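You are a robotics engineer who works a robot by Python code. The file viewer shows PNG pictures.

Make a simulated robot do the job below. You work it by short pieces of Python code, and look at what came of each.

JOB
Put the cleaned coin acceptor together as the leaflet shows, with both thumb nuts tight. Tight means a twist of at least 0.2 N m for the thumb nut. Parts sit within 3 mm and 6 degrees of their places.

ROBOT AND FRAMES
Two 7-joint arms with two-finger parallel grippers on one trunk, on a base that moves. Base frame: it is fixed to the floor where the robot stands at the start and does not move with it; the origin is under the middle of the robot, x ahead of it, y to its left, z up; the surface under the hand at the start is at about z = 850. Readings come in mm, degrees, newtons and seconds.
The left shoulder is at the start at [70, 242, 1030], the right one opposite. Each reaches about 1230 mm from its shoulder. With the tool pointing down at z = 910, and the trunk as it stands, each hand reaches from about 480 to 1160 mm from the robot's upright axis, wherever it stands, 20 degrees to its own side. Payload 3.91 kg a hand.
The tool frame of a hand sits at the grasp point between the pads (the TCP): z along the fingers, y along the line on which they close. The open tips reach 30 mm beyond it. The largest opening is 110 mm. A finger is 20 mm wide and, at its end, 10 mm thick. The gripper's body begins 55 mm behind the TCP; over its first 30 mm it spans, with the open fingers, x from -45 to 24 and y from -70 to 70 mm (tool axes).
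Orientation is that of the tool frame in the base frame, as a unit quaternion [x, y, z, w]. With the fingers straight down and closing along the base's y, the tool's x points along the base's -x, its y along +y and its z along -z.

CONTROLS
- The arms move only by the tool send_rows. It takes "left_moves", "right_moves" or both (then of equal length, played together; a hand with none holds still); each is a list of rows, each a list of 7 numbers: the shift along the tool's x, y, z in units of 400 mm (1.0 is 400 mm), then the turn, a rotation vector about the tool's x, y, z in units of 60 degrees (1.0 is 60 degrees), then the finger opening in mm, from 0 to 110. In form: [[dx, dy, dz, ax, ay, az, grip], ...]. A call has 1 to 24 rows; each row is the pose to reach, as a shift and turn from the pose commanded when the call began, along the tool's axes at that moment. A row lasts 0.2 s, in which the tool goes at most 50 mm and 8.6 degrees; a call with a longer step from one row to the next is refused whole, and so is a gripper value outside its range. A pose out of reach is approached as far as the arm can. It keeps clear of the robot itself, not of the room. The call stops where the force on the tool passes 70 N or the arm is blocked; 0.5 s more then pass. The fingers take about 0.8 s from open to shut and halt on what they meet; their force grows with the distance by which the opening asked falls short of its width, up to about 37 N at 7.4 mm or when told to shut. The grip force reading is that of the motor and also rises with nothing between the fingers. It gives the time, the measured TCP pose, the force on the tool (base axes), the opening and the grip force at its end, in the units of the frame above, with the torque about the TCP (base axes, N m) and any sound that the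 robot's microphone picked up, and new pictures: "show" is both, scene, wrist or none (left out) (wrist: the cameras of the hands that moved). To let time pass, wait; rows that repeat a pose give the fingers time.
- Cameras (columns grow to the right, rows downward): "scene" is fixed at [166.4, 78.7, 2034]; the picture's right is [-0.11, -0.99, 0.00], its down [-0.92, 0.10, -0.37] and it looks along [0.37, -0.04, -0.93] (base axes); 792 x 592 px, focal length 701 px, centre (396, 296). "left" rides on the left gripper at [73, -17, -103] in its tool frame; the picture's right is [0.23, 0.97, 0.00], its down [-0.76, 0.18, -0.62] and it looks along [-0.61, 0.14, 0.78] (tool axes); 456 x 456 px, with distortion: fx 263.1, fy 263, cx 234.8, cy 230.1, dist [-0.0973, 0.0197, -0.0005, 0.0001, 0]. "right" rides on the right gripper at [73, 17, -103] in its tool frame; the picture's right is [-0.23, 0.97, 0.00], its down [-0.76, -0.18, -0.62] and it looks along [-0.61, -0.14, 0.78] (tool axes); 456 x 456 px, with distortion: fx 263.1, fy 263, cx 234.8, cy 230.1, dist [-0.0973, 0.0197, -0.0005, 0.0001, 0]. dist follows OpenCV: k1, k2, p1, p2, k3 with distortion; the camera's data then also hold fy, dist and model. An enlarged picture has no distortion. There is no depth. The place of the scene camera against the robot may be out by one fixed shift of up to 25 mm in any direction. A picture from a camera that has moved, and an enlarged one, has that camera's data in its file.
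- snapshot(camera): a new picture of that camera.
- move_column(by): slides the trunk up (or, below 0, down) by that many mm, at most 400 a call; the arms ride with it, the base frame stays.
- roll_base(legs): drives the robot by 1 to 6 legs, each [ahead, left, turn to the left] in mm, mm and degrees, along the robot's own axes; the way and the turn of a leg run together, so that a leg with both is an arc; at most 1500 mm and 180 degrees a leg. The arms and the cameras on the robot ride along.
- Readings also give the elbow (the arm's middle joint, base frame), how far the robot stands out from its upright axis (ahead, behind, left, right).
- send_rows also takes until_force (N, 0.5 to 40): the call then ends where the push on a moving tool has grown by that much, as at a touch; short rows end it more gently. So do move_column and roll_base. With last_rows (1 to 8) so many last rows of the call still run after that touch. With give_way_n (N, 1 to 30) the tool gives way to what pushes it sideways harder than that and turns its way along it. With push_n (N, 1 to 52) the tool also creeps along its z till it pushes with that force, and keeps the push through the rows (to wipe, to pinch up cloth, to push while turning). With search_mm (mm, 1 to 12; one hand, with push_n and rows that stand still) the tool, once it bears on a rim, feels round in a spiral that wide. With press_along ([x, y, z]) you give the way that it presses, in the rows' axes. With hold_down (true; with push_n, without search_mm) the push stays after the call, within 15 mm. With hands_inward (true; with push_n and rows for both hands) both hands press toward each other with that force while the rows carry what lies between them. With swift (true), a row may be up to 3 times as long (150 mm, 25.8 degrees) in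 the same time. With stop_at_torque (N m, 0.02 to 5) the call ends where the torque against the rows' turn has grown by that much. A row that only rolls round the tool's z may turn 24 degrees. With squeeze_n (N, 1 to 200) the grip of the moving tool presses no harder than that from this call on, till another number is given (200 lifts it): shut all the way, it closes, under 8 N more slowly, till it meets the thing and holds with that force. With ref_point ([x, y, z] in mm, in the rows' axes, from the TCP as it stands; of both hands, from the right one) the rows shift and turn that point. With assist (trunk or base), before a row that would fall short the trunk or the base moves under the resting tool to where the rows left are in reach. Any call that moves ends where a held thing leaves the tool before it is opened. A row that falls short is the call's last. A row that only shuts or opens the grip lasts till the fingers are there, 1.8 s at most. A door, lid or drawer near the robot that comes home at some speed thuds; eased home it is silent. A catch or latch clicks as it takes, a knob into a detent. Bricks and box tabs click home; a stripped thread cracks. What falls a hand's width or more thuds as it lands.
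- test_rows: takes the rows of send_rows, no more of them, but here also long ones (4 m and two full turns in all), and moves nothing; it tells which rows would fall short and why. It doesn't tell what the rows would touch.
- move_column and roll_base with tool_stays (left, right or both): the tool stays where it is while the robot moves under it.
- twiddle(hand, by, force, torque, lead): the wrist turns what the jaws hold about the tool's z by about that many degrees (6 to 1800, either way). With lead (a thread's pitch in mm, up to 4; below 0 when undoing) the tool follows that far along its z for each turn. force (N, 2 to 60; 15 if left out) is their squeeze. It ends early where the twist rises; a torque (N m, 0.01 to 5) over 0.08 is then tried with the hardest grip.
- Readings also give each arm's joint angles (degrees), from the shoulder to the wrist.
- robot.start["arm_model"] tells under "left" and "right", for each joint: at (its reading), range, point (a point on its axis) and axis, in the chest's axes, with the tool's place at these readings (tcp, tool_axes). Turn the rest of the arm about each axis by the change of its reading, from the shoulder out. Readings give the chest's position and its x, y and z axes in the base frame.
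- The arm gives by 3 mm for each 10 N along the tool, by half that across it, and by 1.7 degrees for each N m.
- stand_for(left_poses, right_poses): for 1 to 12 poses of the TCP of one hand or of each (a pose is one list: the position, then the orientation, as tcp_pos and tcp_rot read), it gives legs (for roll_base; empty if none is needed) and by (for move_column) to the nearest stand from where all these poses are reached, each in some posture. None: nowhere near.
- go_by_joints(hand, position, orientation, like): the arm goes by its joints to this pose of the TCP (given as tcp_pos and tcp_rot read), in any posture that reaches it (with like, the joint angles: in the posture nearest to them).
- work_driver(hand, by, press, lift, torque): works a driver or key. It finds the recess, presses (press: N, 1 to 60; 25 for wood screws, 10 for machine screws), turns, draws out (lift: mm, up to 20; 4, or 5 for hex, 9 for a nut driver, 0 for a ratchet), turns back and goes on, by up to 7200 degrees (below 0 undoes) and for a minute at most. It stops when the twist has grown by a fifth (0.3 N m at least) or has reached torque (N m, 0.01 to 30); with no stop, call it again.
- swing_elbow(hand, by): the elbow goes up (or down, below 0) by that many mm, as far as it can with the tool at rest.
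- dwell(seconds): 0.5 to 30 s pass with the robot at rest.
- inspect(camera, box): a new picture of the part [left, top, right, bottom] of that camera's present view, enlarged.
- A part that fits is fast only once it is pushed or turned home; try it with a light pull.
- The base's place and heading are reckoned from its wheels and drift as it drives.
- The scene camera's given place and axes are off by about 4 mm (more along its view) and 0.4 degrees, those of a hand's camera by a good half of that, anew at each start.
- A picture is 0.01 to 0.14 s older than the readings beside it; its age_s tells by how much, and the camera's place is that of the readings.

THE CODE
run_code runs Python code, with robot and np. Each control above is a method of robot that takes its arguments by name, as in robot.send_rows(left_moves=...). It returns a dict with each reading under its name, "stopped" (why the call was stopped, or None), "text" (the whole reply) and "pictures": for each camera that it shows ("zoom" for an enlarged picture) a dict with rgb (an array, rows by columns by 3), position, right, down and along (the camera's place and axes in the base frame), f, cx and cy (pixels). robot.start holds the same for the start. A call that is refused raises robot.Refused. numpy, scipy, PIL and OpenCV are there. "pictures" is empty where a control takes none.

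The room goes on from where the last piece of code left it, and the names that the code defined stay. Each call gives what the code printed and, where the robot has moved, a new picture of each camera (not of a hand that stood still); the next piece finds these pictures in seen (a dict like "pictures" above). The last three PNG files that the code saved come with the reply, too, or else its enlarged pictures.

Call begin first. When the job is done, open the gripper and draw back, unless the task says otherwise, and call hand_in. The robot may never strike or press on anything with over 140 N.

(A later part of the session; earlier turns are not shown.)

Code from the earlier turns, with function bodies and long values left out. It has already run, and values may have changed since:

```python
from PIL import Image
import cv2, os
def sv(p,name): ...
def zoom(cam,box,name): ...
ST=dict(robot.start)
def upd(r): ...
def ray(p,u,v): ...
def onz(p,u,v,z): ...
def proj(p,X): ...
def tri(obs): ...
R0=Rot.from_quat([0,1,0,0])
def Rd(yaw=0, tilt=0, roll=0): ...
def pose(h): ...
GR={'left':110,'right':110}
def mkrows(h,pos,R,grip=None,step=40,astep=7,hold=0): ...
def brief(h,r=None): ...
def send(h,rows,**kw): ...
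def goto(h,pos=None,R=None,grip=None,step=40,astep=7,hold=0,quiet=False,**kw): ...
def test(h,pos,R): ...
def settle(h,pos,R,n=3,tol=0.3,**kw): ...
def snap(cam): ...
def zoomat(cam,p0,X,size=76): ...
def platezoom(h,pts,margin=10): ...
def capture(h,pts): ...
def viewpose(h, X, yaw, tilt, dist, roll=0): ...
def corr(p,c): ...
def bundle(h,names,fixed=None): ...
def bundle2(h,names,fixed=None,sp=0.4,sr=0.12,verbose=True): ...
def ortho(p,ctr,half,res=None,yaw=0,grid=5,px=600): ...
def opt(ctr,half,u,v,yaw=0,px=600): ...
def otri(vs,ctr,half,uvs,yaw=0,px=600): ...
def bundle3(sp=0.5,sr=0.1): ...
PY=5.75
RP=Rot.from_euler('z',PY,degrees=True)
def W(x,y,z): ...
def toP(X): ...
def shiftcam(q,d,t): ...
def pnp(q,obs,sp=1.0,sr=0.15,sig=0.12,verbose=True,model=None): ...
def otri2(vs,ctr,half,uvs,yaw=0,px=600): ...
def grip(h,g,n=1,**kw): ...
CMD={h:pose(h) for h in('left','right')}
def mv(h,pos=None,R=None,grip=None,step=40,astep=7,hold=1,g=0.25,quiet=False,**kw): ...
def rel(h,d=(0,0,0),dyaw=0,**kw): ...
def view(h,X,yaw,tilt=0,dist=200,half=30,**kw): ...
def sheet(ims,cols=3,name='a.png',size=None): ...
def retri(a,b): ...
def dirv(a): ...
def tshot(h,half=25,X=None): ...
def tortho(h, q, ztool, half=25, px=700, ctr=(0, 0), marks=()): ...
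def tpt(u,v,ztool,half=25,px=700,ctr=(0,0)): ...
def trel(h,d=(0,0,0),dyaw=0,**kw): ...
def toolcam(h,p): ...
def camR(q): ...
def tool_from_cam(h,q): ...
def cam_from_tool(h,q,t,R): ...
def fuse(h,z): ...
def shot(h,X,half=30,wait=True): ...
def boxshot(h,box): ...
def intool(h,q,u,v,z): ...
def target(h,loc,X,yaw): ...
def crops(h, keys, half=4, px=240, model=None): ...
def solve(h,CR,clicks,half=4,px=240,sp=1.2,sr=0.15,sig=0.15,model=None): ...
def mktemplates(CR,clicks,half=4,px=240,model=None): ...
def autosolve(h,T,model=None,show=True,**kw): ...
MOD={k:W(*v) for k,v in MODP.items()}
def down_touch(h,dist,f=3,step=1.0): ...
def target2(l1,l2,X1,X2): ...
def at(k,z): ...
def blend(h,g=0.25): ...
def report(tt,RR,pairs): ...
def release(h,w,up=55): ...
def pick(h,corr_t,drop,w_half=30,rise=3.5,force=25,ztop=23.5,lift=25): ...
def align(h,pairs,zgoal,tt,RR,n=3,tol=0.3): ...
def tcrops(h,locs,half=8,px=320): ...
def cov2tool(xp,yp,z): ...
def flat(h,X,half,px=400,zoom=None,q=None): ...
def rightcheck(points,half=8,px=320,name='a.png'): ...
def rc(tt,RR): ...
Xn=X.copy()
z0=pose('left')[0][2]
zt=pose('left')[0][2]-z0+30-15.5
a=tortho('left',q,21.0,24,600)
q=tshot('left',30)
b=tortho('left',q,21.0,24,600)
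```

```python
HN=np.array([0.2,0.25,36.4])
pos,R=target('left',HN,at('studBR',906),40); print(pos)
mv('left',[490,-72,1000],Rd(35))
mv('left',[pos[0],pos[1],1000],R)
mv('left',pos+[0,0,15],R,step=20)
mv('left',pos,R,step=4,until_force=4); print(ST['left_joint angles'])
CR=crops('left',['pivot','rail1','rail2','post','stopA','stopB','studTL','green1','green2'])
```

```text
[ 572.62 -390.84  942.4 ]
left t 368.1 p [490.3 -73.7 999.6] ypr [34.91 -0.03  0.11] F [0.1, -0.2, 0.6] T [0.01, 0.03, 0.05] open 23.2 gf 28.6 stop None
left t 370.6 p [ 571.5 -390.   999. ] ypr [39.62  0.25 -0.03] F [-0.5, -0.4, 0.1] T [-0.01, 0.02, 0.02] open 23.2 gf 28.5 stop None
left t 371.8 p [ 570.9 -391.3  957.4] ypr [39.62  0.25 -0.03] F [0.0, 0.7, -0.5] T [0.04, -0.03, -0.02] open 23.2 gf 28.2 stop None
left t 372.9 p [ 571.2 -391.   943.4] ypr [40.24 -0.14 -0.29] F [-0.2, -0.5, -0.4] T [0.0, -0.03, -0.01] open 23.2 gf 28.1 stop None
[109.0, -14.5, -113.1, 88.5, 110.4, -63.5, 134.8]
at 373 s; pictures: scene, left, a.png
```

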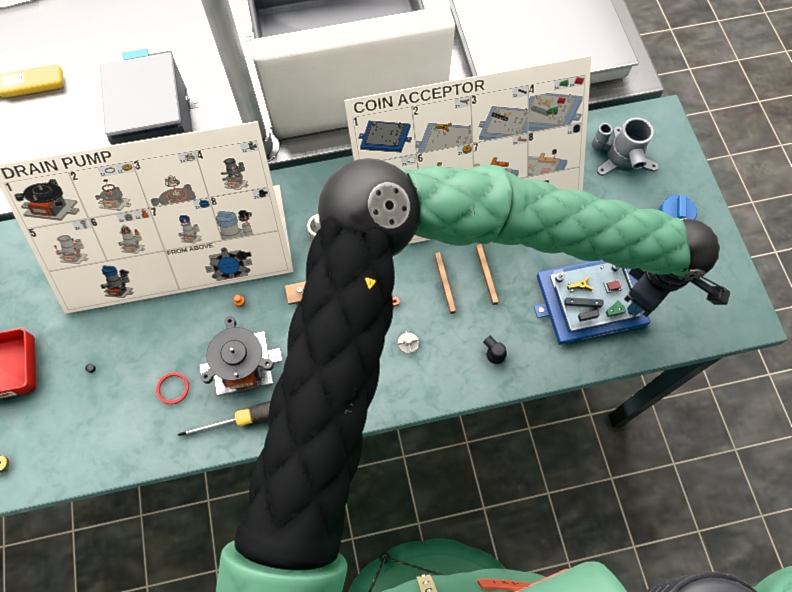

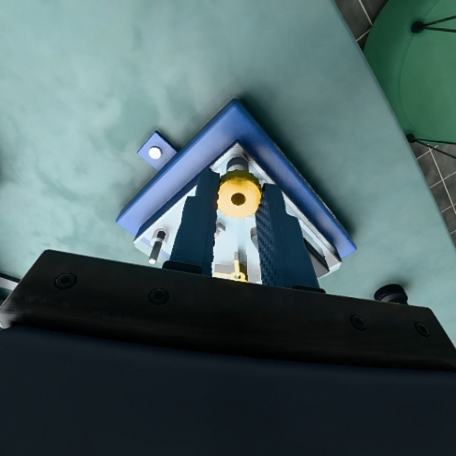

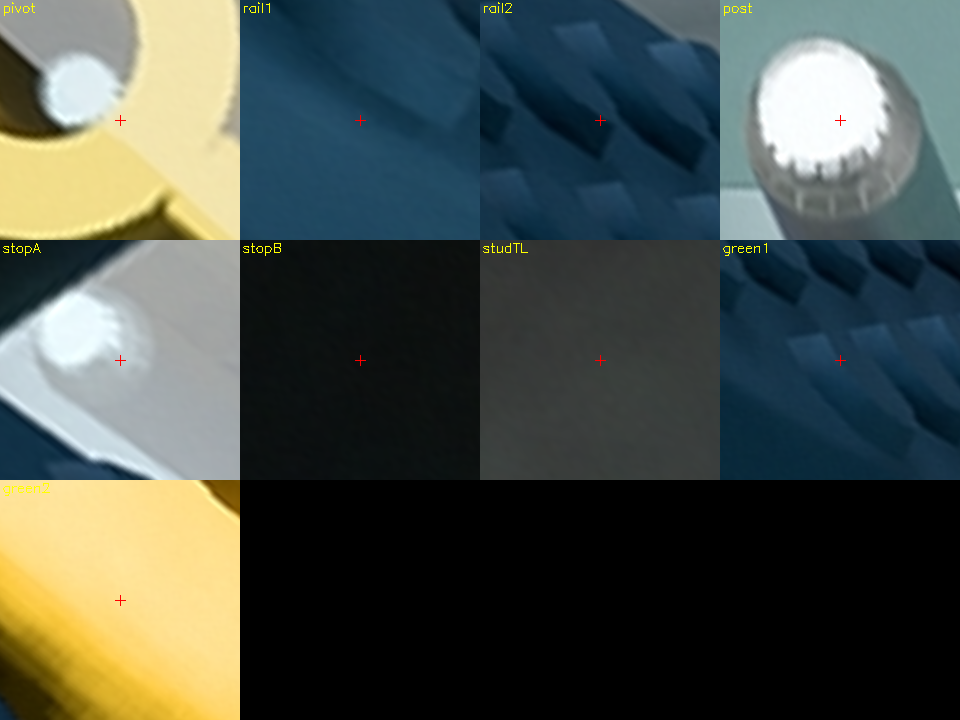

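```python
pos,R=target('left',HN,at('studBR',906),-70)
mv('left',pos+[0,0,2],R,astep=8); mv('left',pos,R,step=1)
CR=crops('left',['pivot','rail1','rail2','post','stopA','stopB','studTL','green1','green2'])
q=tshot('left',30); Image.fromarray(tortho('left',q,21.0,24,400)).save('b.png')
```

```text
left t 376.8 p [ 571.9 -392.5  946.7] ypr [-70.05   0.25  -0.04] F [0.6, 0.3, 0.7] T [-0.02, 0.01, -0.02] open 23.2 gf 28.7 stop None
left t 377.7 p [ 571.6 -391.1  942.3] ypr [-69.89   0.09  -0.07] F [-0.2, 0.8, -1.0] T [0.0, -0.05, -0.02] open 23.2 gf 28.4 stop None
studTL out
at 379 s; pictures: scene, left, a.png, b.png
```

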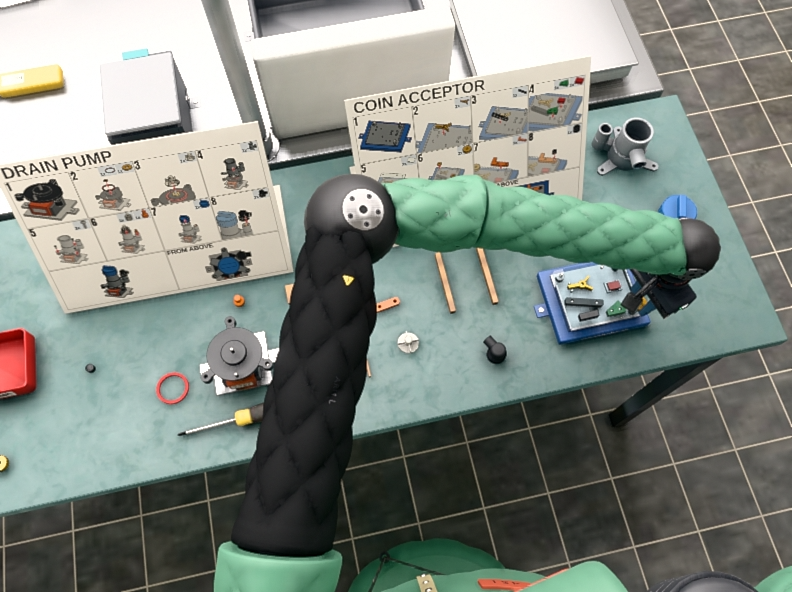

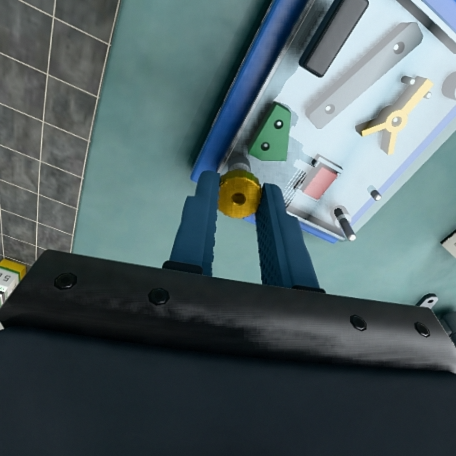

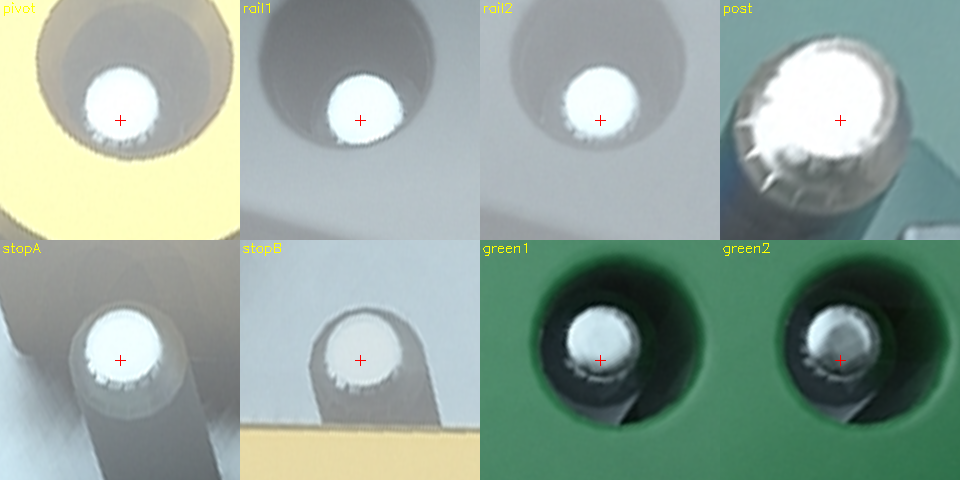

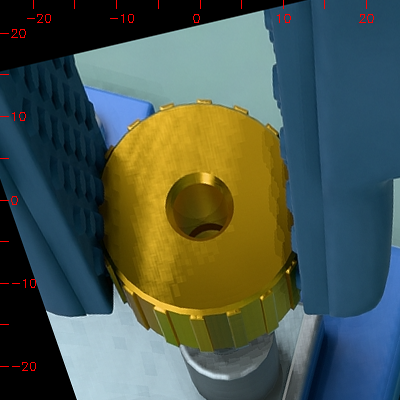

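```python
def autosolve(h,T,model=None,show=False,thr=0.85,**kw):
    model=model or MOD
    CR=crops(h,list(T),model=model); clicks={}; sc=[]
    for k in CR:
        im=cv2.cvtColor(ortho(CR[k],model[k],6,yaw=PY,grid=0,px=240),cv2.COLOR_RGB2GRAY)
        m=cv2.matchTemplate(im,T[k],cv2.TM_CCOEFF_NORMED); _,s,_,(x,y)=cv2.minMaxLoc(m); sc.append(round(s,2))
        if s>thr: clicks[k]=(x+49.5,y+49.5)
    print('scores',sc)
    if not show: os.remove('a.png')
    return solve(h,CR,clicks,half=6,model=model,**kw)
ck=dict(pivot=(122,103),rail1=(365,110),rail2=(602,102),post=(836,98),stopA=(124,345),stopB=(363,348),green1=(603,340),green2=(843,340))
tt,RR=solve('left',CR,ck); TP=mktemplates(CR,ck)
pairs=[(HN,'studBR')]
tt,RR=align('left',pairs,902.5,tt,RR,tol=0.6)
d,dy=report(tt,RR,pairs)
r=rel('left',d*0.5+[0,0,-8],step=0.4,until_force=3)
tt,RR=autosolve('left',TP); report(tt,RR,pairs); brief('left')
q=tshot('left',30); Image.fromarray(tortho('left',q,21.0,24,400)).save('b.png')
```

```text
d [-0.76  0.    0.15  0.09  0.03 -0.1 ] res [-0.04 -0.05  0.1   0.07 -0.03  0.03 -0.09  0.   -0.01 -0.06  0.04 -0.01 -0.01  0.    0.03  0.01]
   off (plate axes) [-1.39  0.39] z 906.34
   correction [ 1.42 -0.25  0.  ] 0 tilt [-69.99   0.23  -0.02]
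scores [0.99, 1.0, 1.0, 0.99, 1.0, 0.99, 0.99, 0.98]
d [-0.91 -0.13  0.62  0.08  0.   -0.08] res [-0.04 -0.05  0.1   0.1  -0.05 -0.01 -0.04  0.01 -0.02 -0.03  0.05 -0.   -0.02 -0.01  0.   -0.  ]
   off (plate axes) [-0.02 -0.4 ] z 903.62
   correction [-0.02  0.4   0.  ] 0 tilt [-69.99   0.23  -0.03]
scores [0.99, 1.0, 1.0, 0.99, 1.0, 0.99, 0.99, 0.98]
d [-0.89 -0.15  0.58  0.09  0.01 -0.09] res [-0.06 -0.03  0.11  0.06 -0.08  0.02 -0.05  0.    0.01 -0.06  0.04  0.02 -0.03 -0.02  0.04  0.01]
   off (plate axes) [-0.   -0.41] z 903.58
   correction [-0.04  0.41  0.  ] 0 tilt [-70.     0.24  -0.04]
scores [0.99, 1.0, 0.99, 0.99, 0.99, 0.99, 0.99, 0.98]
d [-0.56  0.21 -0.43  0.08  0.04 -0.05] res [-0.01 -0.05  0.1   0.07 -0.05  0.02 -0.09 -0.02 -0.03 -0.05  0.04 -0.01 -0.01  0.    0.05  0.03]
   off (plate axes) [0.35 0.58] z 902.8
   correction [-0.29 -0.62  0.  ] 0 tilt [-70.     0.23  -0.04]
   off (plate axes) [0.35 0.58] z 902.8
   correction [-0.29 -0.62  0.  ] 0 tilt [-70.     0.23  -0.04]
left t 385.1 p [ 573.9 -390.4  937.2] ypr [-69.89   0.16   0.03] F [0.5, 0.5, -0.3] T [-0.03, 0.01, -0.03] open 23.2 gf 28.9 stop stopped in row 10 (left hand): the force on the tool changed by as much as was asked; the commanded pose now lies on the row's line, as far along as the tool got
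scores [0.99, 1.0, 1.0, 0.99, 1.0, 0.99, 0.98, 0.93]
d [-0.44 -0.15 -0.3   0.08  0.02 -0.09] res [-0.05 -0.04  0.11  0.12 -0.06  0.01 -0.04 -0.02 -0.01 -0.03  0.06 -0.02 -0.03 -0.01  0.01 -0.02]
   off (plate axes) [0.94 0.85] z 900.45
   correction [-0.86 -0.94  0.  ] 0 tilt [-70.01   0.21  -0.02]
left t 385.6 p [ 573.9 -390.3  937.2] ypr [-69.89   0.09  -0.07] F [-0.5, -1.1, 0.3] T [-0.01, 0.0, 0.0] open 23.2 gf 28.9 stop None
at 386 s; pictures: scene, left, b.png
```

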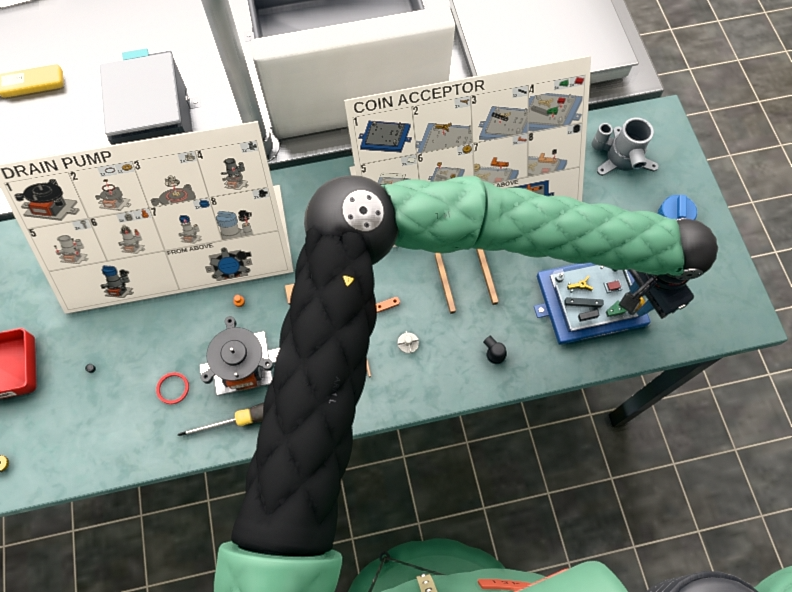

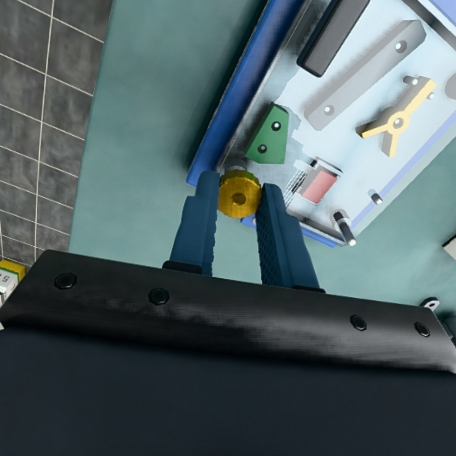

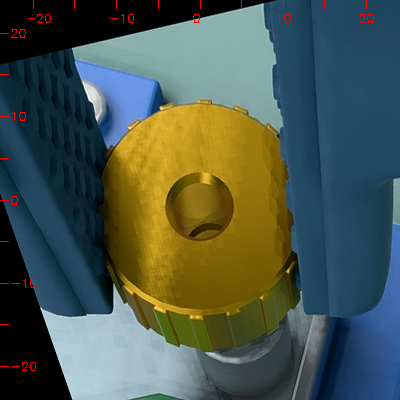

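```python
rel('left',[-0.8,-0.9,0.2],hold=2,quiet=True)
tt,RR=autosolve('left',TP); d,dy=report(tt,RR,pairs); brief('left')
r=rel('left',d*0.5+[0,0,-7],step=0.4,until_force=4)
tt,RR=autosolve('left',TP); report(tt,RR,pairs); brief('left')
q=tshot('left',30); Image.fromarray(tortho('left',q,21.0,24,400)).save('b.png')
```

```text
scores [0.99, 1.0, 0.99, 1.0, 0.99, 0.99, 0.99, 0.96]
d [-0.48  0.66 -0.47  0.08  0.04 -0.06] res [-0.07 -0.06  0.1   0.1  -0.02  0.02 -0.07 -0.01  0.03 -0.06  0.03 -0.01 -0.03 -0.01  0.03  0.02]
   off (plate axes) [-0.06  0.13] z 900.66
   correction [ 0.07 -0.12  0.  ] 0 tilt [-70.01   0.2   -0.  ]
left t 387.3 p [ 571.7 -391.6  937.7] ypr [-69.89   0.09  -0.07] F [0.0, 0.2, -1.2] T [-0.02, 0.01, 0.03] open 23.2 gf 28.7 stop None
left t 389.0 p [ 571.5 -392.5  936.2] ypr [-69.96   0.16   0.03] F [-0.6, 0.0, -0.6] T [-0.03, 0.0, 0.03] open 23.2 gf 28.8 stop stopped in row 6 (left hand): the force on the tool changed by as much as was asked; the commanded pose now lies on the row's line, as far along as the tool got
scores [0.99, 1.0, 1.0, 0.99, 0.99, 0.99, 1.0, 0.98]
d [-0.24  0.86  0.11  0.06  0.02 -0.03] res [-0.07 -0.04  0.09  0.11 -0.04 -0.   -0.03  0.01  0.01 -0.09  0.03 -0.   -0.    0.01  0.02  0.  ]
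   off (plate axes) [-0.55 -0.47] z 900.26
   correction [0.5  0.53 0.  ] 0 tilt [-70.     0.3    0.03]
left t 389.5 p [ 571.5 -393.   936.7] ypr [-69.89   0.16   0.03] F [0.1, 1.2, 0.0] T [0.04, 0.02, 0.01] open 23.2 gf 28.2 stop None
at 390 s; pictures: scene, b.png
```

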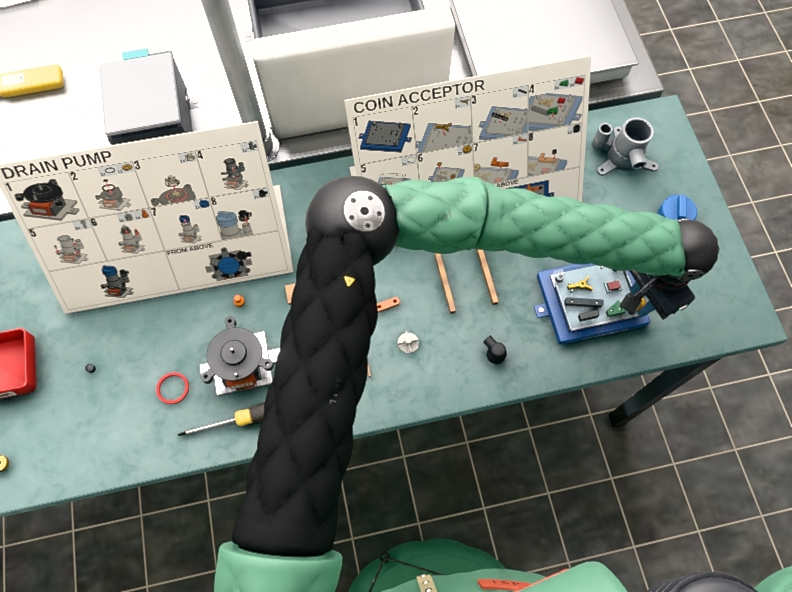

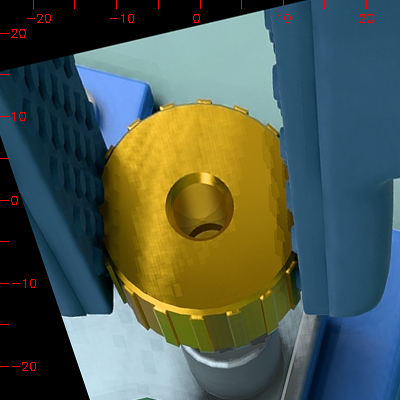

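```python
rel('left',[0.4,0.4,0],hold=2,quiet=True)
r=send('left',[[0,0,0,0,0,0,0]]*10,push_n=5,hold_down=True); print(r['text'][:600]); CMD['left']=pose('left')
tt,RR=autosolve('left',TP); report(tt,RR,pairs); brief('left')
q=tshot('left',30); Image.fromarray(tortho('left',q,21.0,24,400)).save('b.png')
```

```text
clock: 392.9
left_tcp_pos: [574.5, -391.9, 932.7]
left_tcp_rot: [0.573, 0.82, 0.002, -0.002]
left_force: [-2.0, 4.5, 4.5]
left_mean force: [-0.95, 3.31, 2.64]
left_still pressing with: 5
left_torque: [0.15, 0.01, 0.03]
left_opening: 23.2
left_gripper_force: 28.4
left_joint angles: [100.0, -12.3, -106.4, 87.6, 100.7, -72.2, 26.9]
left_elbow: [583.0, 91.5, 1276.4]
right_tcp_pos: [560.4, -619.9, 1100.5]
right_tcp_rot: [-0.071, 0.997, 0.001, -0.001]
right_force: [0.6, -0.3, -0.9]
right_mean force: [0.16, -0.02, -0.01]
right_torque: [0.01, 0.0, -0.01]
right_opening: 7.2
right_gripper_force: 0.0
rig
scores [0.99, 0.99, 0.99, 0.99, 0.98, 0.98, 0.99, 0.95]
d [-1.02  0.9  -0.25  0.09  0.03 -0.08] res [-0.05 -0.07  0.11  0.09 -0.04  0.03 -0.04 -0.    0.02 -0.03  0.01  0.   -0.05 -0.02  0.03 -0.01]
   off (plate axes) [-0.37  0.6 ] z 896.4
   correction [ 0.43 -0.56  0.  ] 0 tilt [-69.96   0.45   0.03]
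left t 393.4 p [ 574.5 -391.9  932.7] ypr [-69.89   0.32   0.06] F [-0.5, 3.6, 5.7] T [0.15, 0.03, 0.0] open 23.2 gf 29.2 stop None
at 394 s; pictures: scene, left, b.png
```

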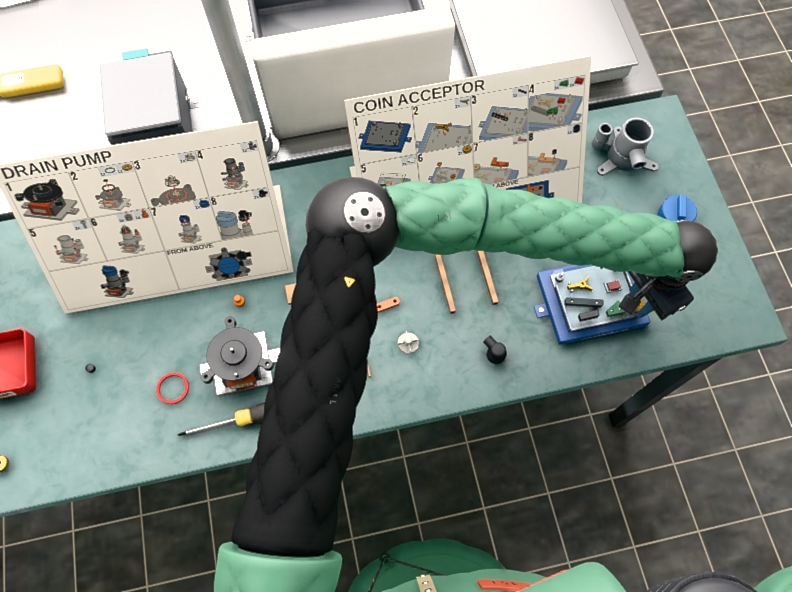

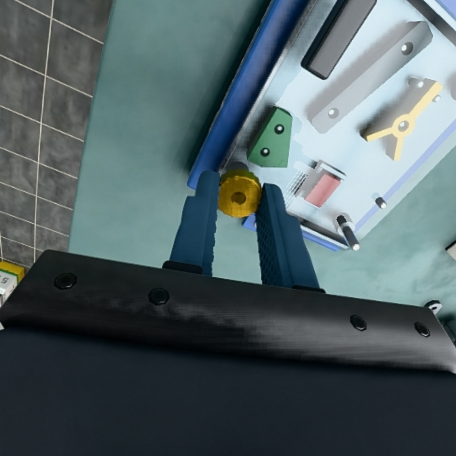

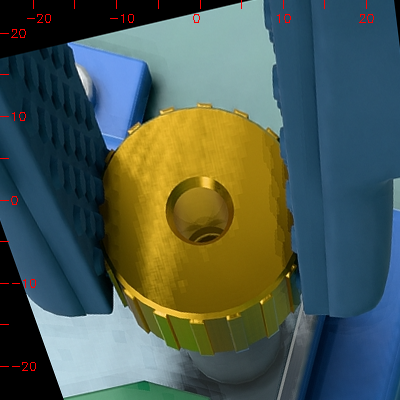

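```python
d=CMD['left'][1].inv().apply([-0.2,0.8,0])
r=send('left',[list(d/400)+[0,0,0,0]]*3,push_n=4,hold_down=True); brief('left')
def turn(h,deg,step=12,**kw):
    n=int(np.ceil(abs(deg)/step)); r=send(h,[[0,0,0,0,0,deg*i/n/60,GR[h]] for i in range(1,n+1)],**kw); CMD[h]=pose(h); brief(h); return r
for i in range(3):
    r=turn('left',50,step=10,push_n=4,hold_down=True,stop_at_torque=0.15); print('   j',ST['left_joint angles'])
    if r['stopped']: break
q=tshot('left',30); Image.fromarray(tortho('left',q,21.0,24,400)).save('b.png')
```

```text
left t 394.7 p [ 574.5 -391.8  932.7] ypr [-69.89   0.25  -0.04] F [-0.5, 1.7, 3.7] T [0.09, 0.02, 0.06] open 23.2 gf 28.8 stop None
left t 396.2 p [ 572.4 -390.1  933.5] ypr [-120.      0.06   -0.1 ] F [-0.4, -0.4, 5.5] T [-0.04, -0.02, 0.04] open 23.2 gf 28.7 stop None
   j [96.6, -11.2, -103.2, 88.0, 96.7, -75.6, -22.3]
left t 397.7 p [ 572.1 -389.6  933.3] ypr [-170.13   -0.22   -0.13] F [-4.6, 4.9, 1.9] T [0.18, 0.02, -0.02] open 23.2 gf 28.7 stop None
   j [93.8, -10.6, -100.7, 87.9, 94.0, -78.6, -72.3]
left t 399.1 p [ 571.1 -389.8  931.9] ypr [140.12  -0.29  -0.14] F [-4.5, 4.0, 1.8] T [0.19, -0.01, -0.01] open 23.2 gf 28.6 stop None
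   j [91.9, -10.3, -98.9, 87.9, 92.0, -80.7, -122.0]
at 400 s; pictures: scene, left, b.png
```

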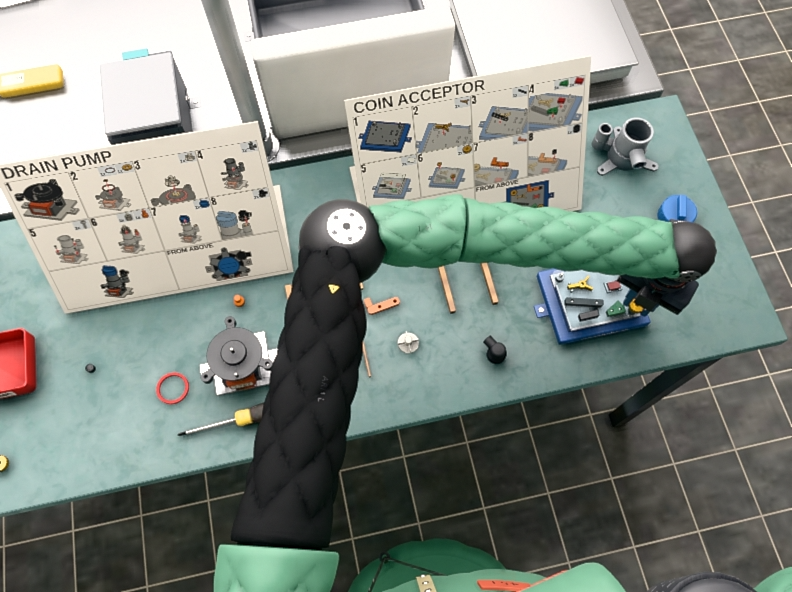

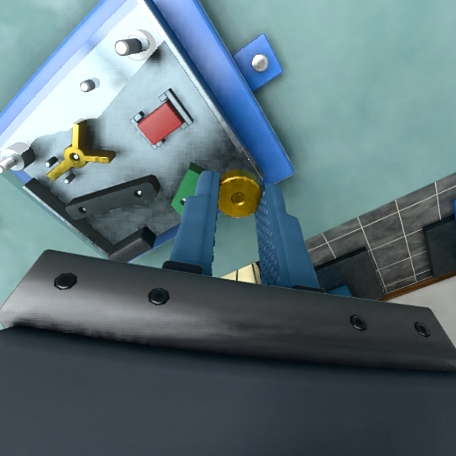

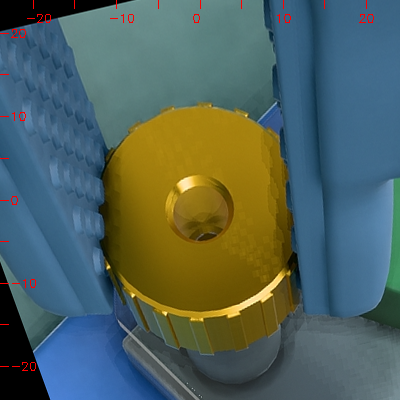

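```python
grip('left',34,n=3); CMD['left']=pose('left'); brief('left')
for i in range(2): turn('left',-75,step=15)
AX=np.array([-0.5,0.35,30.])
tt,RR=autosolve('left',TP); d,dy=report(tt,RR,[(AX,'studBR')]); brief('left')
q=tshot('left',30); q=cam_from_tool('left',q,tt,RR)
Image.fromarray(ortho(q,at('studBR',910),20,yaw=PY,px=500)).save('b.png'); print(q['position'])
```

```text
left t 400.5 p [ 572.8 -391.5  931.4] ypr [140.01   0.03  -0.25] F [0.3, -0.9, 0.1] T [0.03, -0.02, 0.04] open 34.2 gf 0.0 stop None
left t 402.0 p [ 572.  -391.   931.6] ypr [-144.83   -0.07   -0.14] F [-0.2, -0.4, 0.3] T [-0.02, 0.0, 0.01] open 34.2 gf 0.1 stop None
left t 403.4 p [ 572.2 -391.4  931.8] ypr [-69.96   0.29   0.22] F [0.1, -0.9, -0.4] T [-0.03, 0.01, 0.01] open 34.2 gf 0.0 stop None
scores [0.98, 0.99, 1.0, 0.99, 0.97, 0.97, 0.99, 0.89]
d [-0.94  0.09  0.33  0.09  0.05  0.01] res [-0.08 -0.06  0.1   0.06 -0.04  0.04 -0.06 -0.03  0.02 -0.05  0.06 -0.02 -0.03  0.03  0.04  0.03]
   off (plate axes) [-0.59 -1.01] z 900.82
   correction [0.48 1.06 0.  ] 0 tilt [-70.12   0.23   0.15]
left t 403.9 p [ 572.  -392.1  930.7] ypr [-70.21   0.13   0.19] F [1.3, -0.3, 0.4] T [-0.01, -0.03, 0.02] open 34.2 gf 0.0 stop None
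[ 527.87 -328.94 1030.59]
at 404 s; pictures: scene, left, b.png
```

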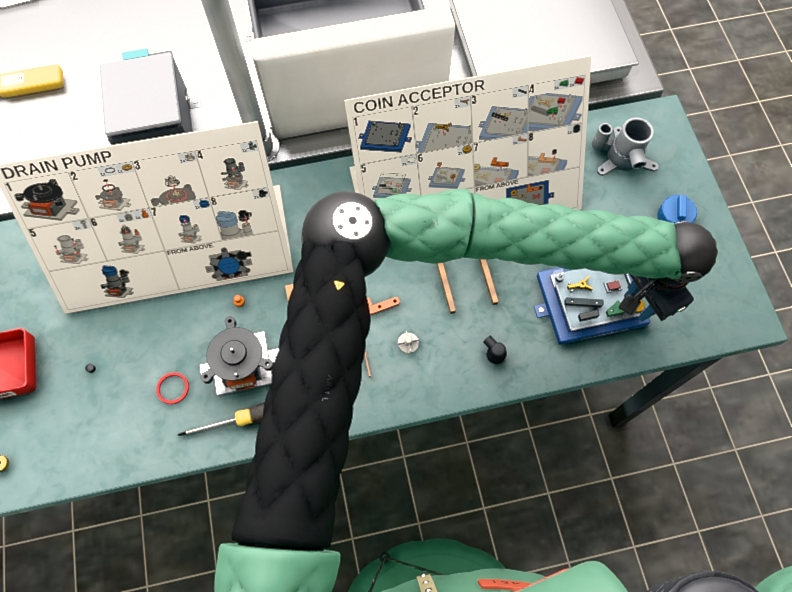

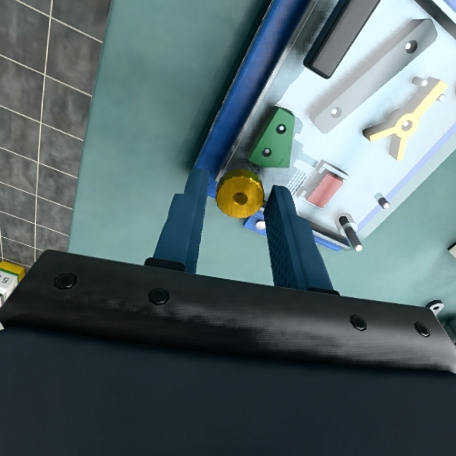

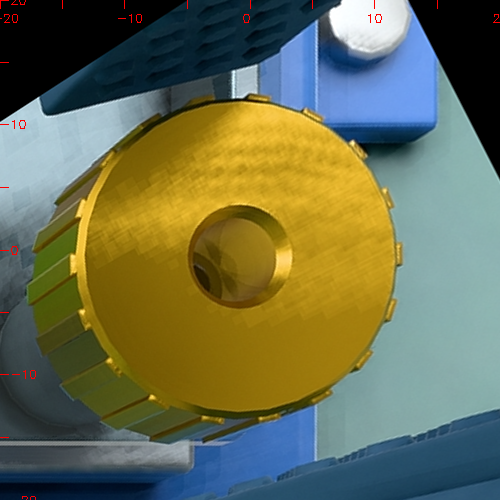

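```python
rel('left',d*0.8,hold=2,quiet=True)
tt,RR=autosolve('left',TP); d,dy=report(tt,RR,[(AX,'studBR')])
r=upd(robot.twiddle(hand='left',by=720,force=15,torque=0.05,lead=1.0)); print(r['text']); CMD['left']=pose('left'); GR['left']=ST['left_opening']
```

```text
scores [0.98, 0.99, 0.99, 0.99, 0.98, 0.98, 0.99, 0.88]
d [-1.31  0.82  0.23  0.1   0.03 -0.01] res [-0.06 -0.07  0.07  0.08 -0.04  0.05 -0.06 -0.01  0.04 -0.08  0.05  0.   -0.01  0.01  0.01 -0.  ]
   off (plate axes) [-0.01  0.54] z 901.36
   correction [ 0.06 -0.54  0.  ] 0 tilt [-70.16   0.19   0.11]
clock: 447.6
left_tcp_pos: [572.1, -390.3, 931.0]
left_tcp_rot: [0.817, -0.577, -0.001, -0.002]
left_force: [1.1, 0.2, 0.1]
left_mean force: [0.12, 0.22, -0.07]
left_torque: [-0.01, -0.02, 0.01]
left_opening: 39.6
left_gripper_force: 0.1
left_joint angles: [78.4, -9.6, -86.6, 88.0, 77.9, -94.6, -153.7]
left_elbow: [587.3, 115.3, 1095.5]
right_tcp_pos: [560.4, -619.9, 1100.5]
right_tcp_rot: [-0.071, 0.997, 0.001, -0.001]
right_force: [0.5, 0.0, 0.0]
right_mean force: [-0.07, 0.08, 0.07]
right_torque: [-0.02, 0.0, 0.0]
right_opening: 7.2
right_gripper_force: 0.1
right_joint angles: [85.5, 91.8, -73.8, 116.2, -85.1, 100.2, -163.2]
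right_elbow: [89.6, -785.2, 1207.9]
trunk travel left (down, up): [-641.0, 299.0]
robot x, y, heading: [1.9, 0.3, -0.2]
stands out: [677.0, 270.0, 313.0, 871.0]
chest position: [8.5, -9.3, 1197.3]
chest axes: [[1.0, 0.0001, -0.0076], [0.0, 1.0, 0.0067], [0.0076, -0.0067, 0.9999]]
fingers rolled: 720.0
strokes: 5
at 448 s; pictures: scene, left, 1005_zoom.png, 1006_zoom.png, 1007_zoom.png
```

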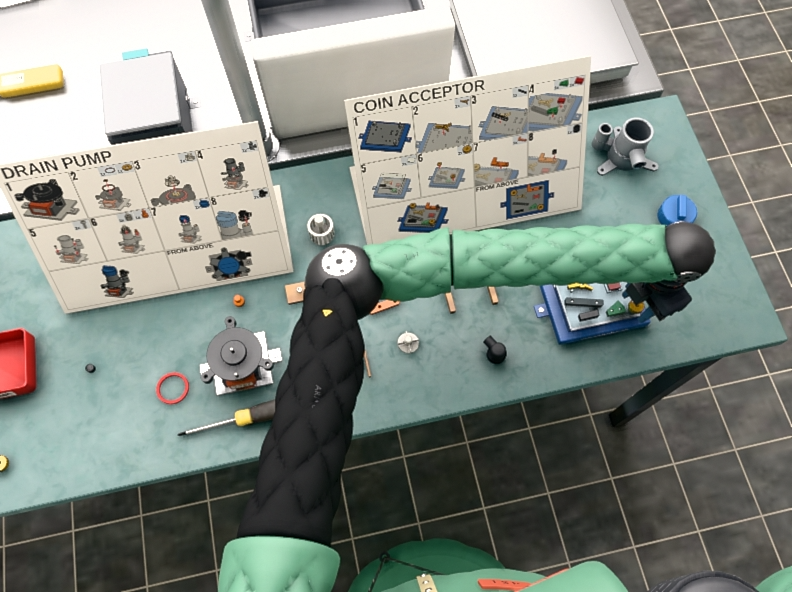

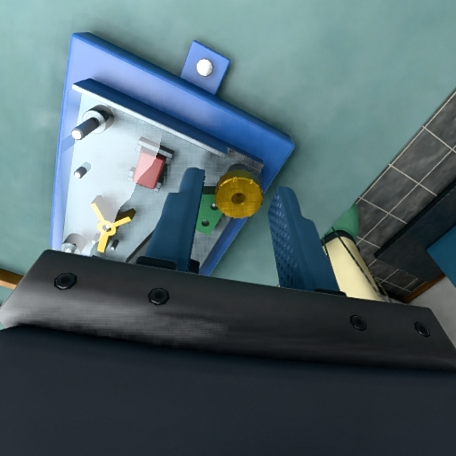

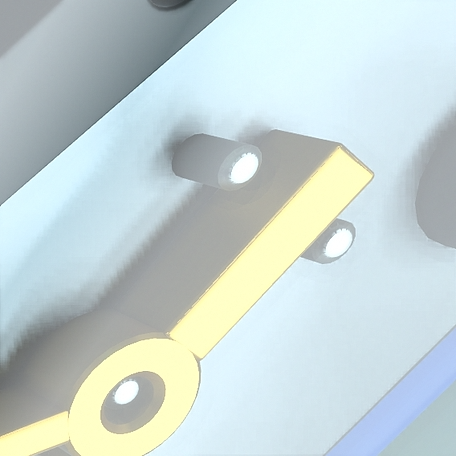

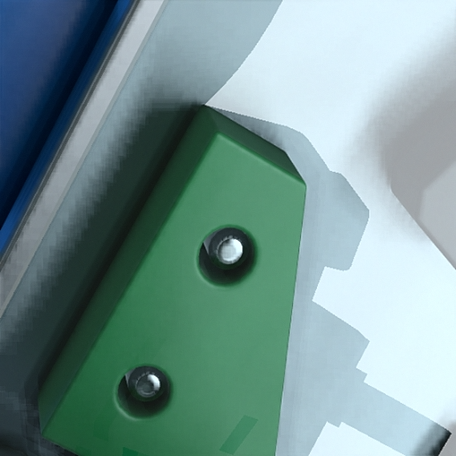

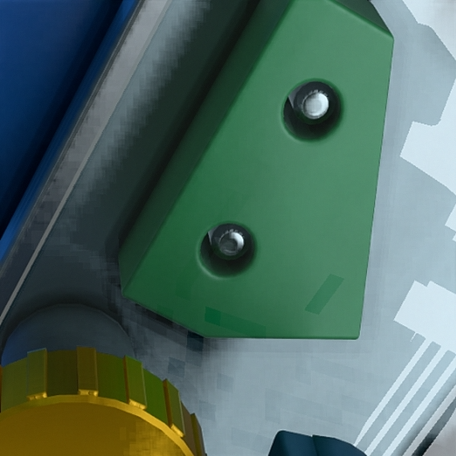

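```python
r=upd(robot.swing_elbow(hand='left',by=170)); brief('left'); print(ST['left_elbow']); CMD['left']=pose('left')
def yawnow(h): return (pose(h)[1]*R0.inv()).as_euler('ZYX',degrees=True)[0]
def backto(h,j7):
    # turn the open hand about its z until joint 7 reads j7
    d=j7-ST[h+'_joint angles'][6]
    n=int(np.ceil(abs(d)/90))
    for i in range(n): turn(h,-d/n,step=15)
def nutheight(h,k,tt,RR,zguess,name='b.png'):
    q=tshot(h,30); q=cam_from_tool(h,q,tt,RR)
    im=ortho(q,at(k,zguess),20,yaw=PY,px=500); cv2.drawMarker(im,(250,250),(255,0,0),cv2.MARKER_CROSS,10)
    Image.fromarray(im).save(name); v=RP.inv().apply(q['position']-at(k,zguess)); print('a point 1 mm lower shows at px offset',np.array([-v[1],-v[0]])/v[2]*12.5)
turn('left',-90,step=15); turn('left',-90,step=15)
tt,RR=autosolve('left',TP); d,dy=report(tt,RR,[(AX,'studBR')]); brief('left')
nutheight('left','studBR',tt,RR,908.45); print(ST['left_elbow'])
```

```text
left t 449.4 p [ 572.4 -390.2  931. ] ypr [109.54  -0.23  -0.12] F [0.7, 0.2, -0.1] T [-0.02, 0.02, 0.0] open 39.6 gf 0.0 stop None
[586.0, 100.4, 1268.5]
left t 451.0 p [ 572.6 -390.4  930.6] ypr [-160.08   -0.09   -0.13] F [0.3, 0.3, -0.1] T [-0.02, -0.02, -0.01] open 39.6 gf 0.0 stop None
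left t 452.7 p [ 573.1 -390.6  930.2] ypr [-70.05   0.16   0.03] F [0.1, 0.2, -0.8] T [-0.02, -0.01, 0.02] open 39.6 gf 0.0 stop None
scores [0.98, 0.99, 0.99, 0.99, 0.97, 0.98, 0.95, 0.93]
d [-0.7   0.76 -0.12  0.08  0.03 -0.04] res [-0.05 -0.11  0.07  0.09 -0.04  0.01 -0.08  0.    0.03 -0.06  0.03  0.01 -0.01 -0.01  0.04  0.04]
   off (plate axes) [0.29 1.13] z 899.22
   correction [-0.17 -1.15  0.  ] 0 tilt [-70.24   0.25  -0.14]
left t 453.2 p [ 573.4 -390.4  930.1] ypr [-70.21   0.19  -0.13] F [-0.8, -0.9, -0.8] T [0.01, 0.01, 0.02] open 39.6 gf 0.1 stop None
a point 1 mm lower shows at px offset [-7.08  3.77]
[564.0, 69.3, 1345.9]
at 454 s; pictures: scene, left, b.png
```

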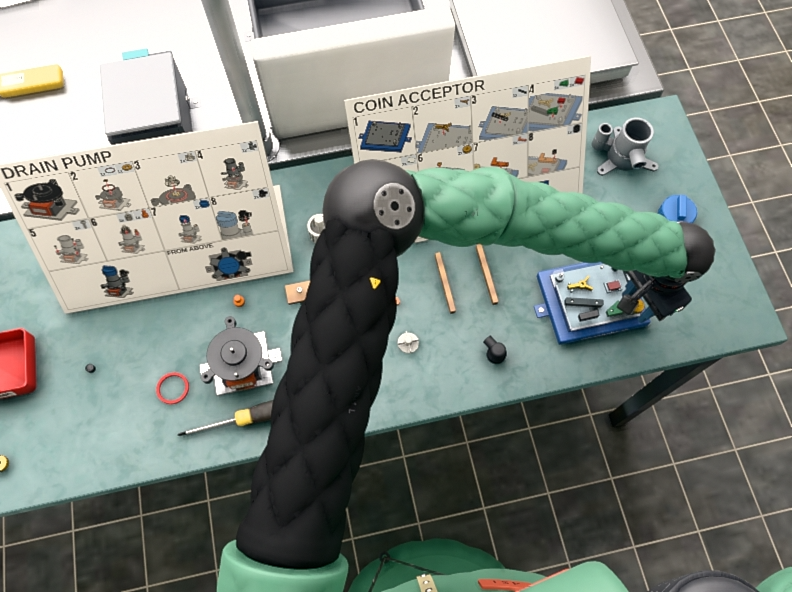

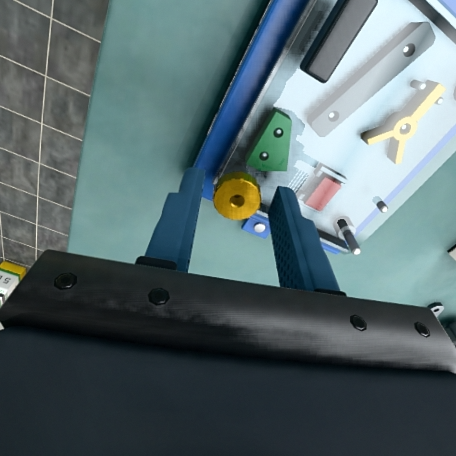

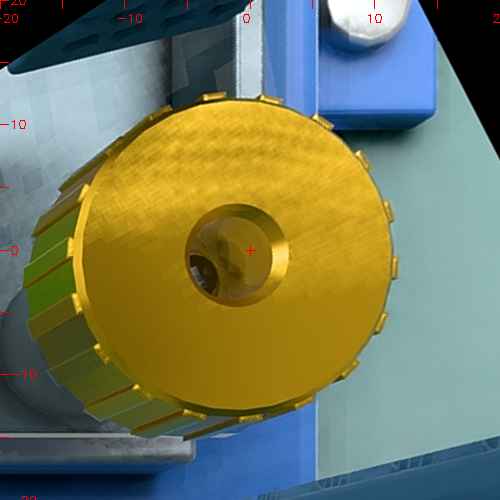

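```python
rel('left',d*0.7,hold=2,quiet=True)
r=upd(robot.twiddle(hand='left',by=1080,force=15,torque=0.3,lead=1.0)); print(r['text']); CMD['left']=pose('left'); GR['left']=ST['left_opening']
```

```text
clock: 510.9
left_tcp_pos: [572.5, -390.1, 931.7]
left_tcp_rot: [0.977, 0.211, -0.002, -0.001]
left_force: [-0.6, 0.3, 0.1]
left_mean force: [0.08, 0.05, 0.03]
left_torque: [0.0, 0.02, -0.02]
left_opening: 38.0
left_gripper_force: 0.0
left_joint angles: [76.6, -9.7, -84.9, 87.9, 76.3, -96.4, -59.4]
left_elbow: [583.9, 112.8, 1079.1]
right_tcp_pos: [560.7, -619.3, 1102.2]
right_tcp_rot: [-0.071, 0.997, 0.001, -0.001]
right_force: [-0.7, -0.4, 0.2]
right_mean force: [-0.24, -0.09, 0.08]
right_torque: [0.01, 0.01, -0.01]
right_opening: 7.2
right_gripper_force: 0.1
right_joint angles: [85.0, 91.8, -73.2, 116.2, -85.1, 100.3, -163.2]
right_elbow: [90.1, -781.8, 1205.1]
trunk travel left (down, up): [-642.0, 298.0]
robot x, y, heading: [1.9, 0.3, -0.2]
stands out: [676.0, 270.0, 313.0, 871.0]
chest position: [9.4, -8.5, 1198.0]
chest axes: [[1.0, 0.0001, -0.0076], [0.0, 1.0, 0.0067], [0.0076, -0.0067, 0.9999]]
fingers rolled: 617.0
strokes: 7
stopped: the twist at the wrist rose to the torque asked for
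at 511 s; pictures: scene, left
```

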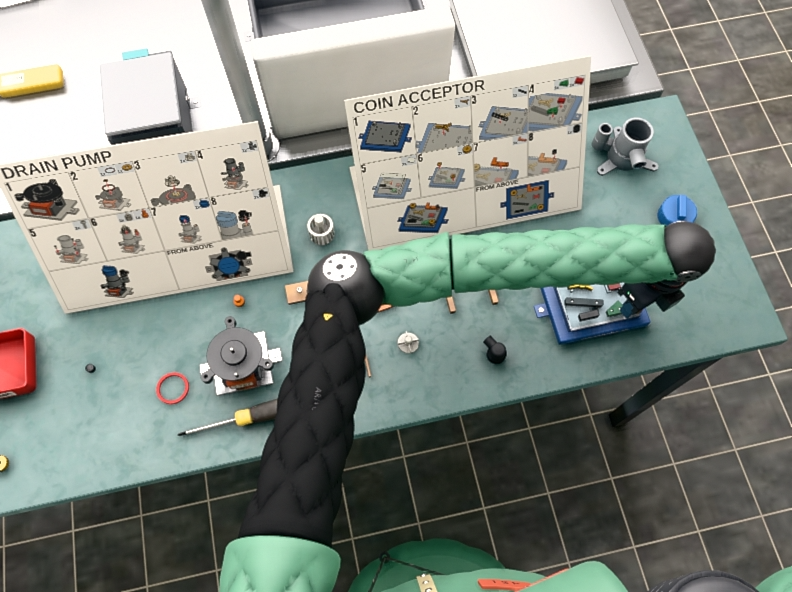

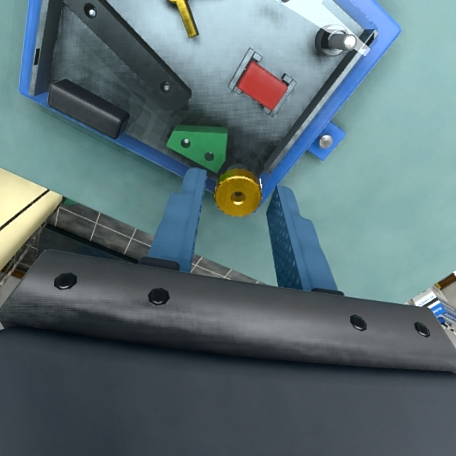

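```python
r=upd(robot.swing_elbow(hand='left',by=200)); print(ST['left_elbow']); CMD['left']=pose('left')
turn('left',yawnow('left')+70,step=15)
tt,RR=autosolve('left',TP); d,dy=report(tt,RR,[(AX,'studBR')]); brief('left')
nutheight('left','studBR',tt,RR,905); print(ST['left_elbow'])
```

```text
[588.8, 96.7, 1271.9]
left t 514.5 p [ 573.7 -388.8  931. ] ypr [-69.8   -0.1   -0.35] F [0.0, 0.2, -0.2] T [0.03, 0.0, -0.02] open 38.0 gf 0.0 stop None
scores [0.99, 0.99, 0.99, 0.99, 0.98, 0.98, 0.96, 0.95]
d [-0.95  0.06 -0.55  0.09  0.03 -0.09] res [-0.05 -0.04  0.06  0.09 -0.03 -0.   -0.09 -0.02  0.04 -0.05  0.05  0.   -0.03 -0.05  0.05  0.06]
   off (plate axes) [0.17 1.53] z 899.83
   correction [-0.02 -1.54  0.  ] 0 tilt [-70.07  -0.02  -0.39]
left t 515.0 p [ 573.6 -388.8  931. ] ypr [-69.89  -0.17  -0.44] F [0.5, -0.2, 0.2] T [0.01, 0.0, 0.0] open 38.0 gf 0.0 stop None
a point 1 mm lower shows at px offset [-6.96  3.64]
[573.4, 83.8, 1315.8]
at 515 s; pictures: scene, left, b.png
```

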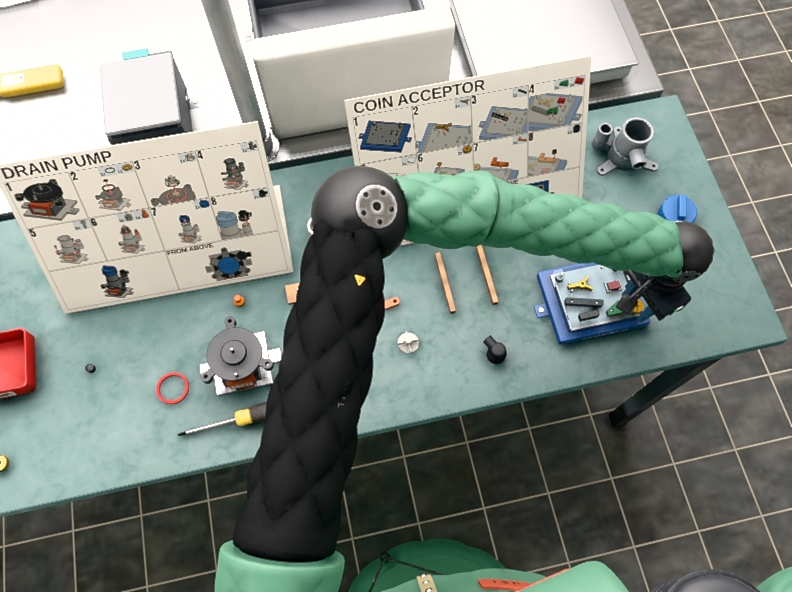

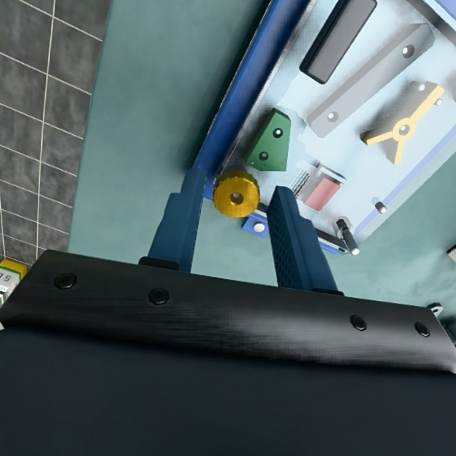

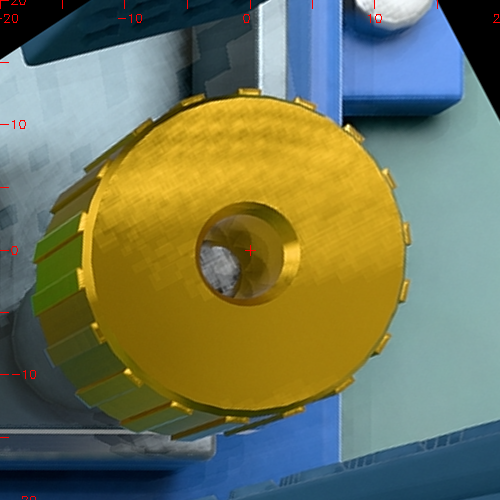

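```python
rel('left',d*0.7+[0,0,-3],hold=2,quiet=True)
grip('left',0,n=3,squeeze_n=200); brief('left')
def twisttest(h,goal=0.3,step=1.0,nmax=14):
    y0=yawnow(h)
    for i in range(nmax):
        r=send(h,[[0,0,0,0,0,step/60,0]]*3)
        T=np.mean([upd(robot.dwell(seconds=0.5))[h+'_torque'] for k in range(2)],0)
        print(i,'turned',round(y0-yawnow(h),2),'T',T,'F',ST[h+'_force'])
        if T[2]>=goal: break
    CMD[h]=pose(h)
twisttest('left',0.28)
```

```text
left t 517.3 p [ 572.3 -389.5  927.6] ypr [-70.05   0.06  -0.32] F [-0.8, 0.1, 1.9] T [-0.01, 0.07, 0.04] open 24.4 gf 36.7 stop None
0 turned 0.83 T [-0.01  0.14  0.15] F [0.0, -0.7, 2.3]
1 turned 1.56 T [-0.01 -0.02  0.14] F [3.2, -1.0, 2.7]
2 turned 2.96 T [-0.01 -0.03  0.11] F [-1.0, 0.2, 2.0]
3 turned 3.85 T [ 0.07 -0.04  0.1 ] F [-0.5, 4.1, 2.9]
4 turned 4.58 T [ 0.09 -0.04  0.1 ] F [-1.0, 3.3, 2.7]
5 turned 5.89 T [ 0.17 -0.03  0.1 ] F [-0.6, 7.3, 2.0]
6 turned 6.88 T [0.18 0.03 0.11] F [-0.4, 4.5, 4.2]
7 turned 7.86 T [ 0.09 -0.02  0.13] F [-0.8, 4.7, 1.7]
8 turned 8.83 T [ 0.11 -0.04  0.11] F [-2.1, 4.8, 1.9]
9 turned 9.65 T [ 0.18 -0.03  0.13] F [-1.9, 4.7, 2.4]
10 turned 10.87 T [ 0.18 -0.1   0.11] F [-1.4, 5.8, 1.8]
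11 turned 11.76 T [ 0.15 -0.03  0.14] F [-1.3, 4.4, 1.5]
12 turned 12.57 T [0.1  0.01 0.11] F [-1.5, 4.0, 2.1]
13 turned 13.63 T [ 0.17 -0.04  0.13] F [-0.8, 5.2, 1.9]
at 542 s; pictures: scene, left
```

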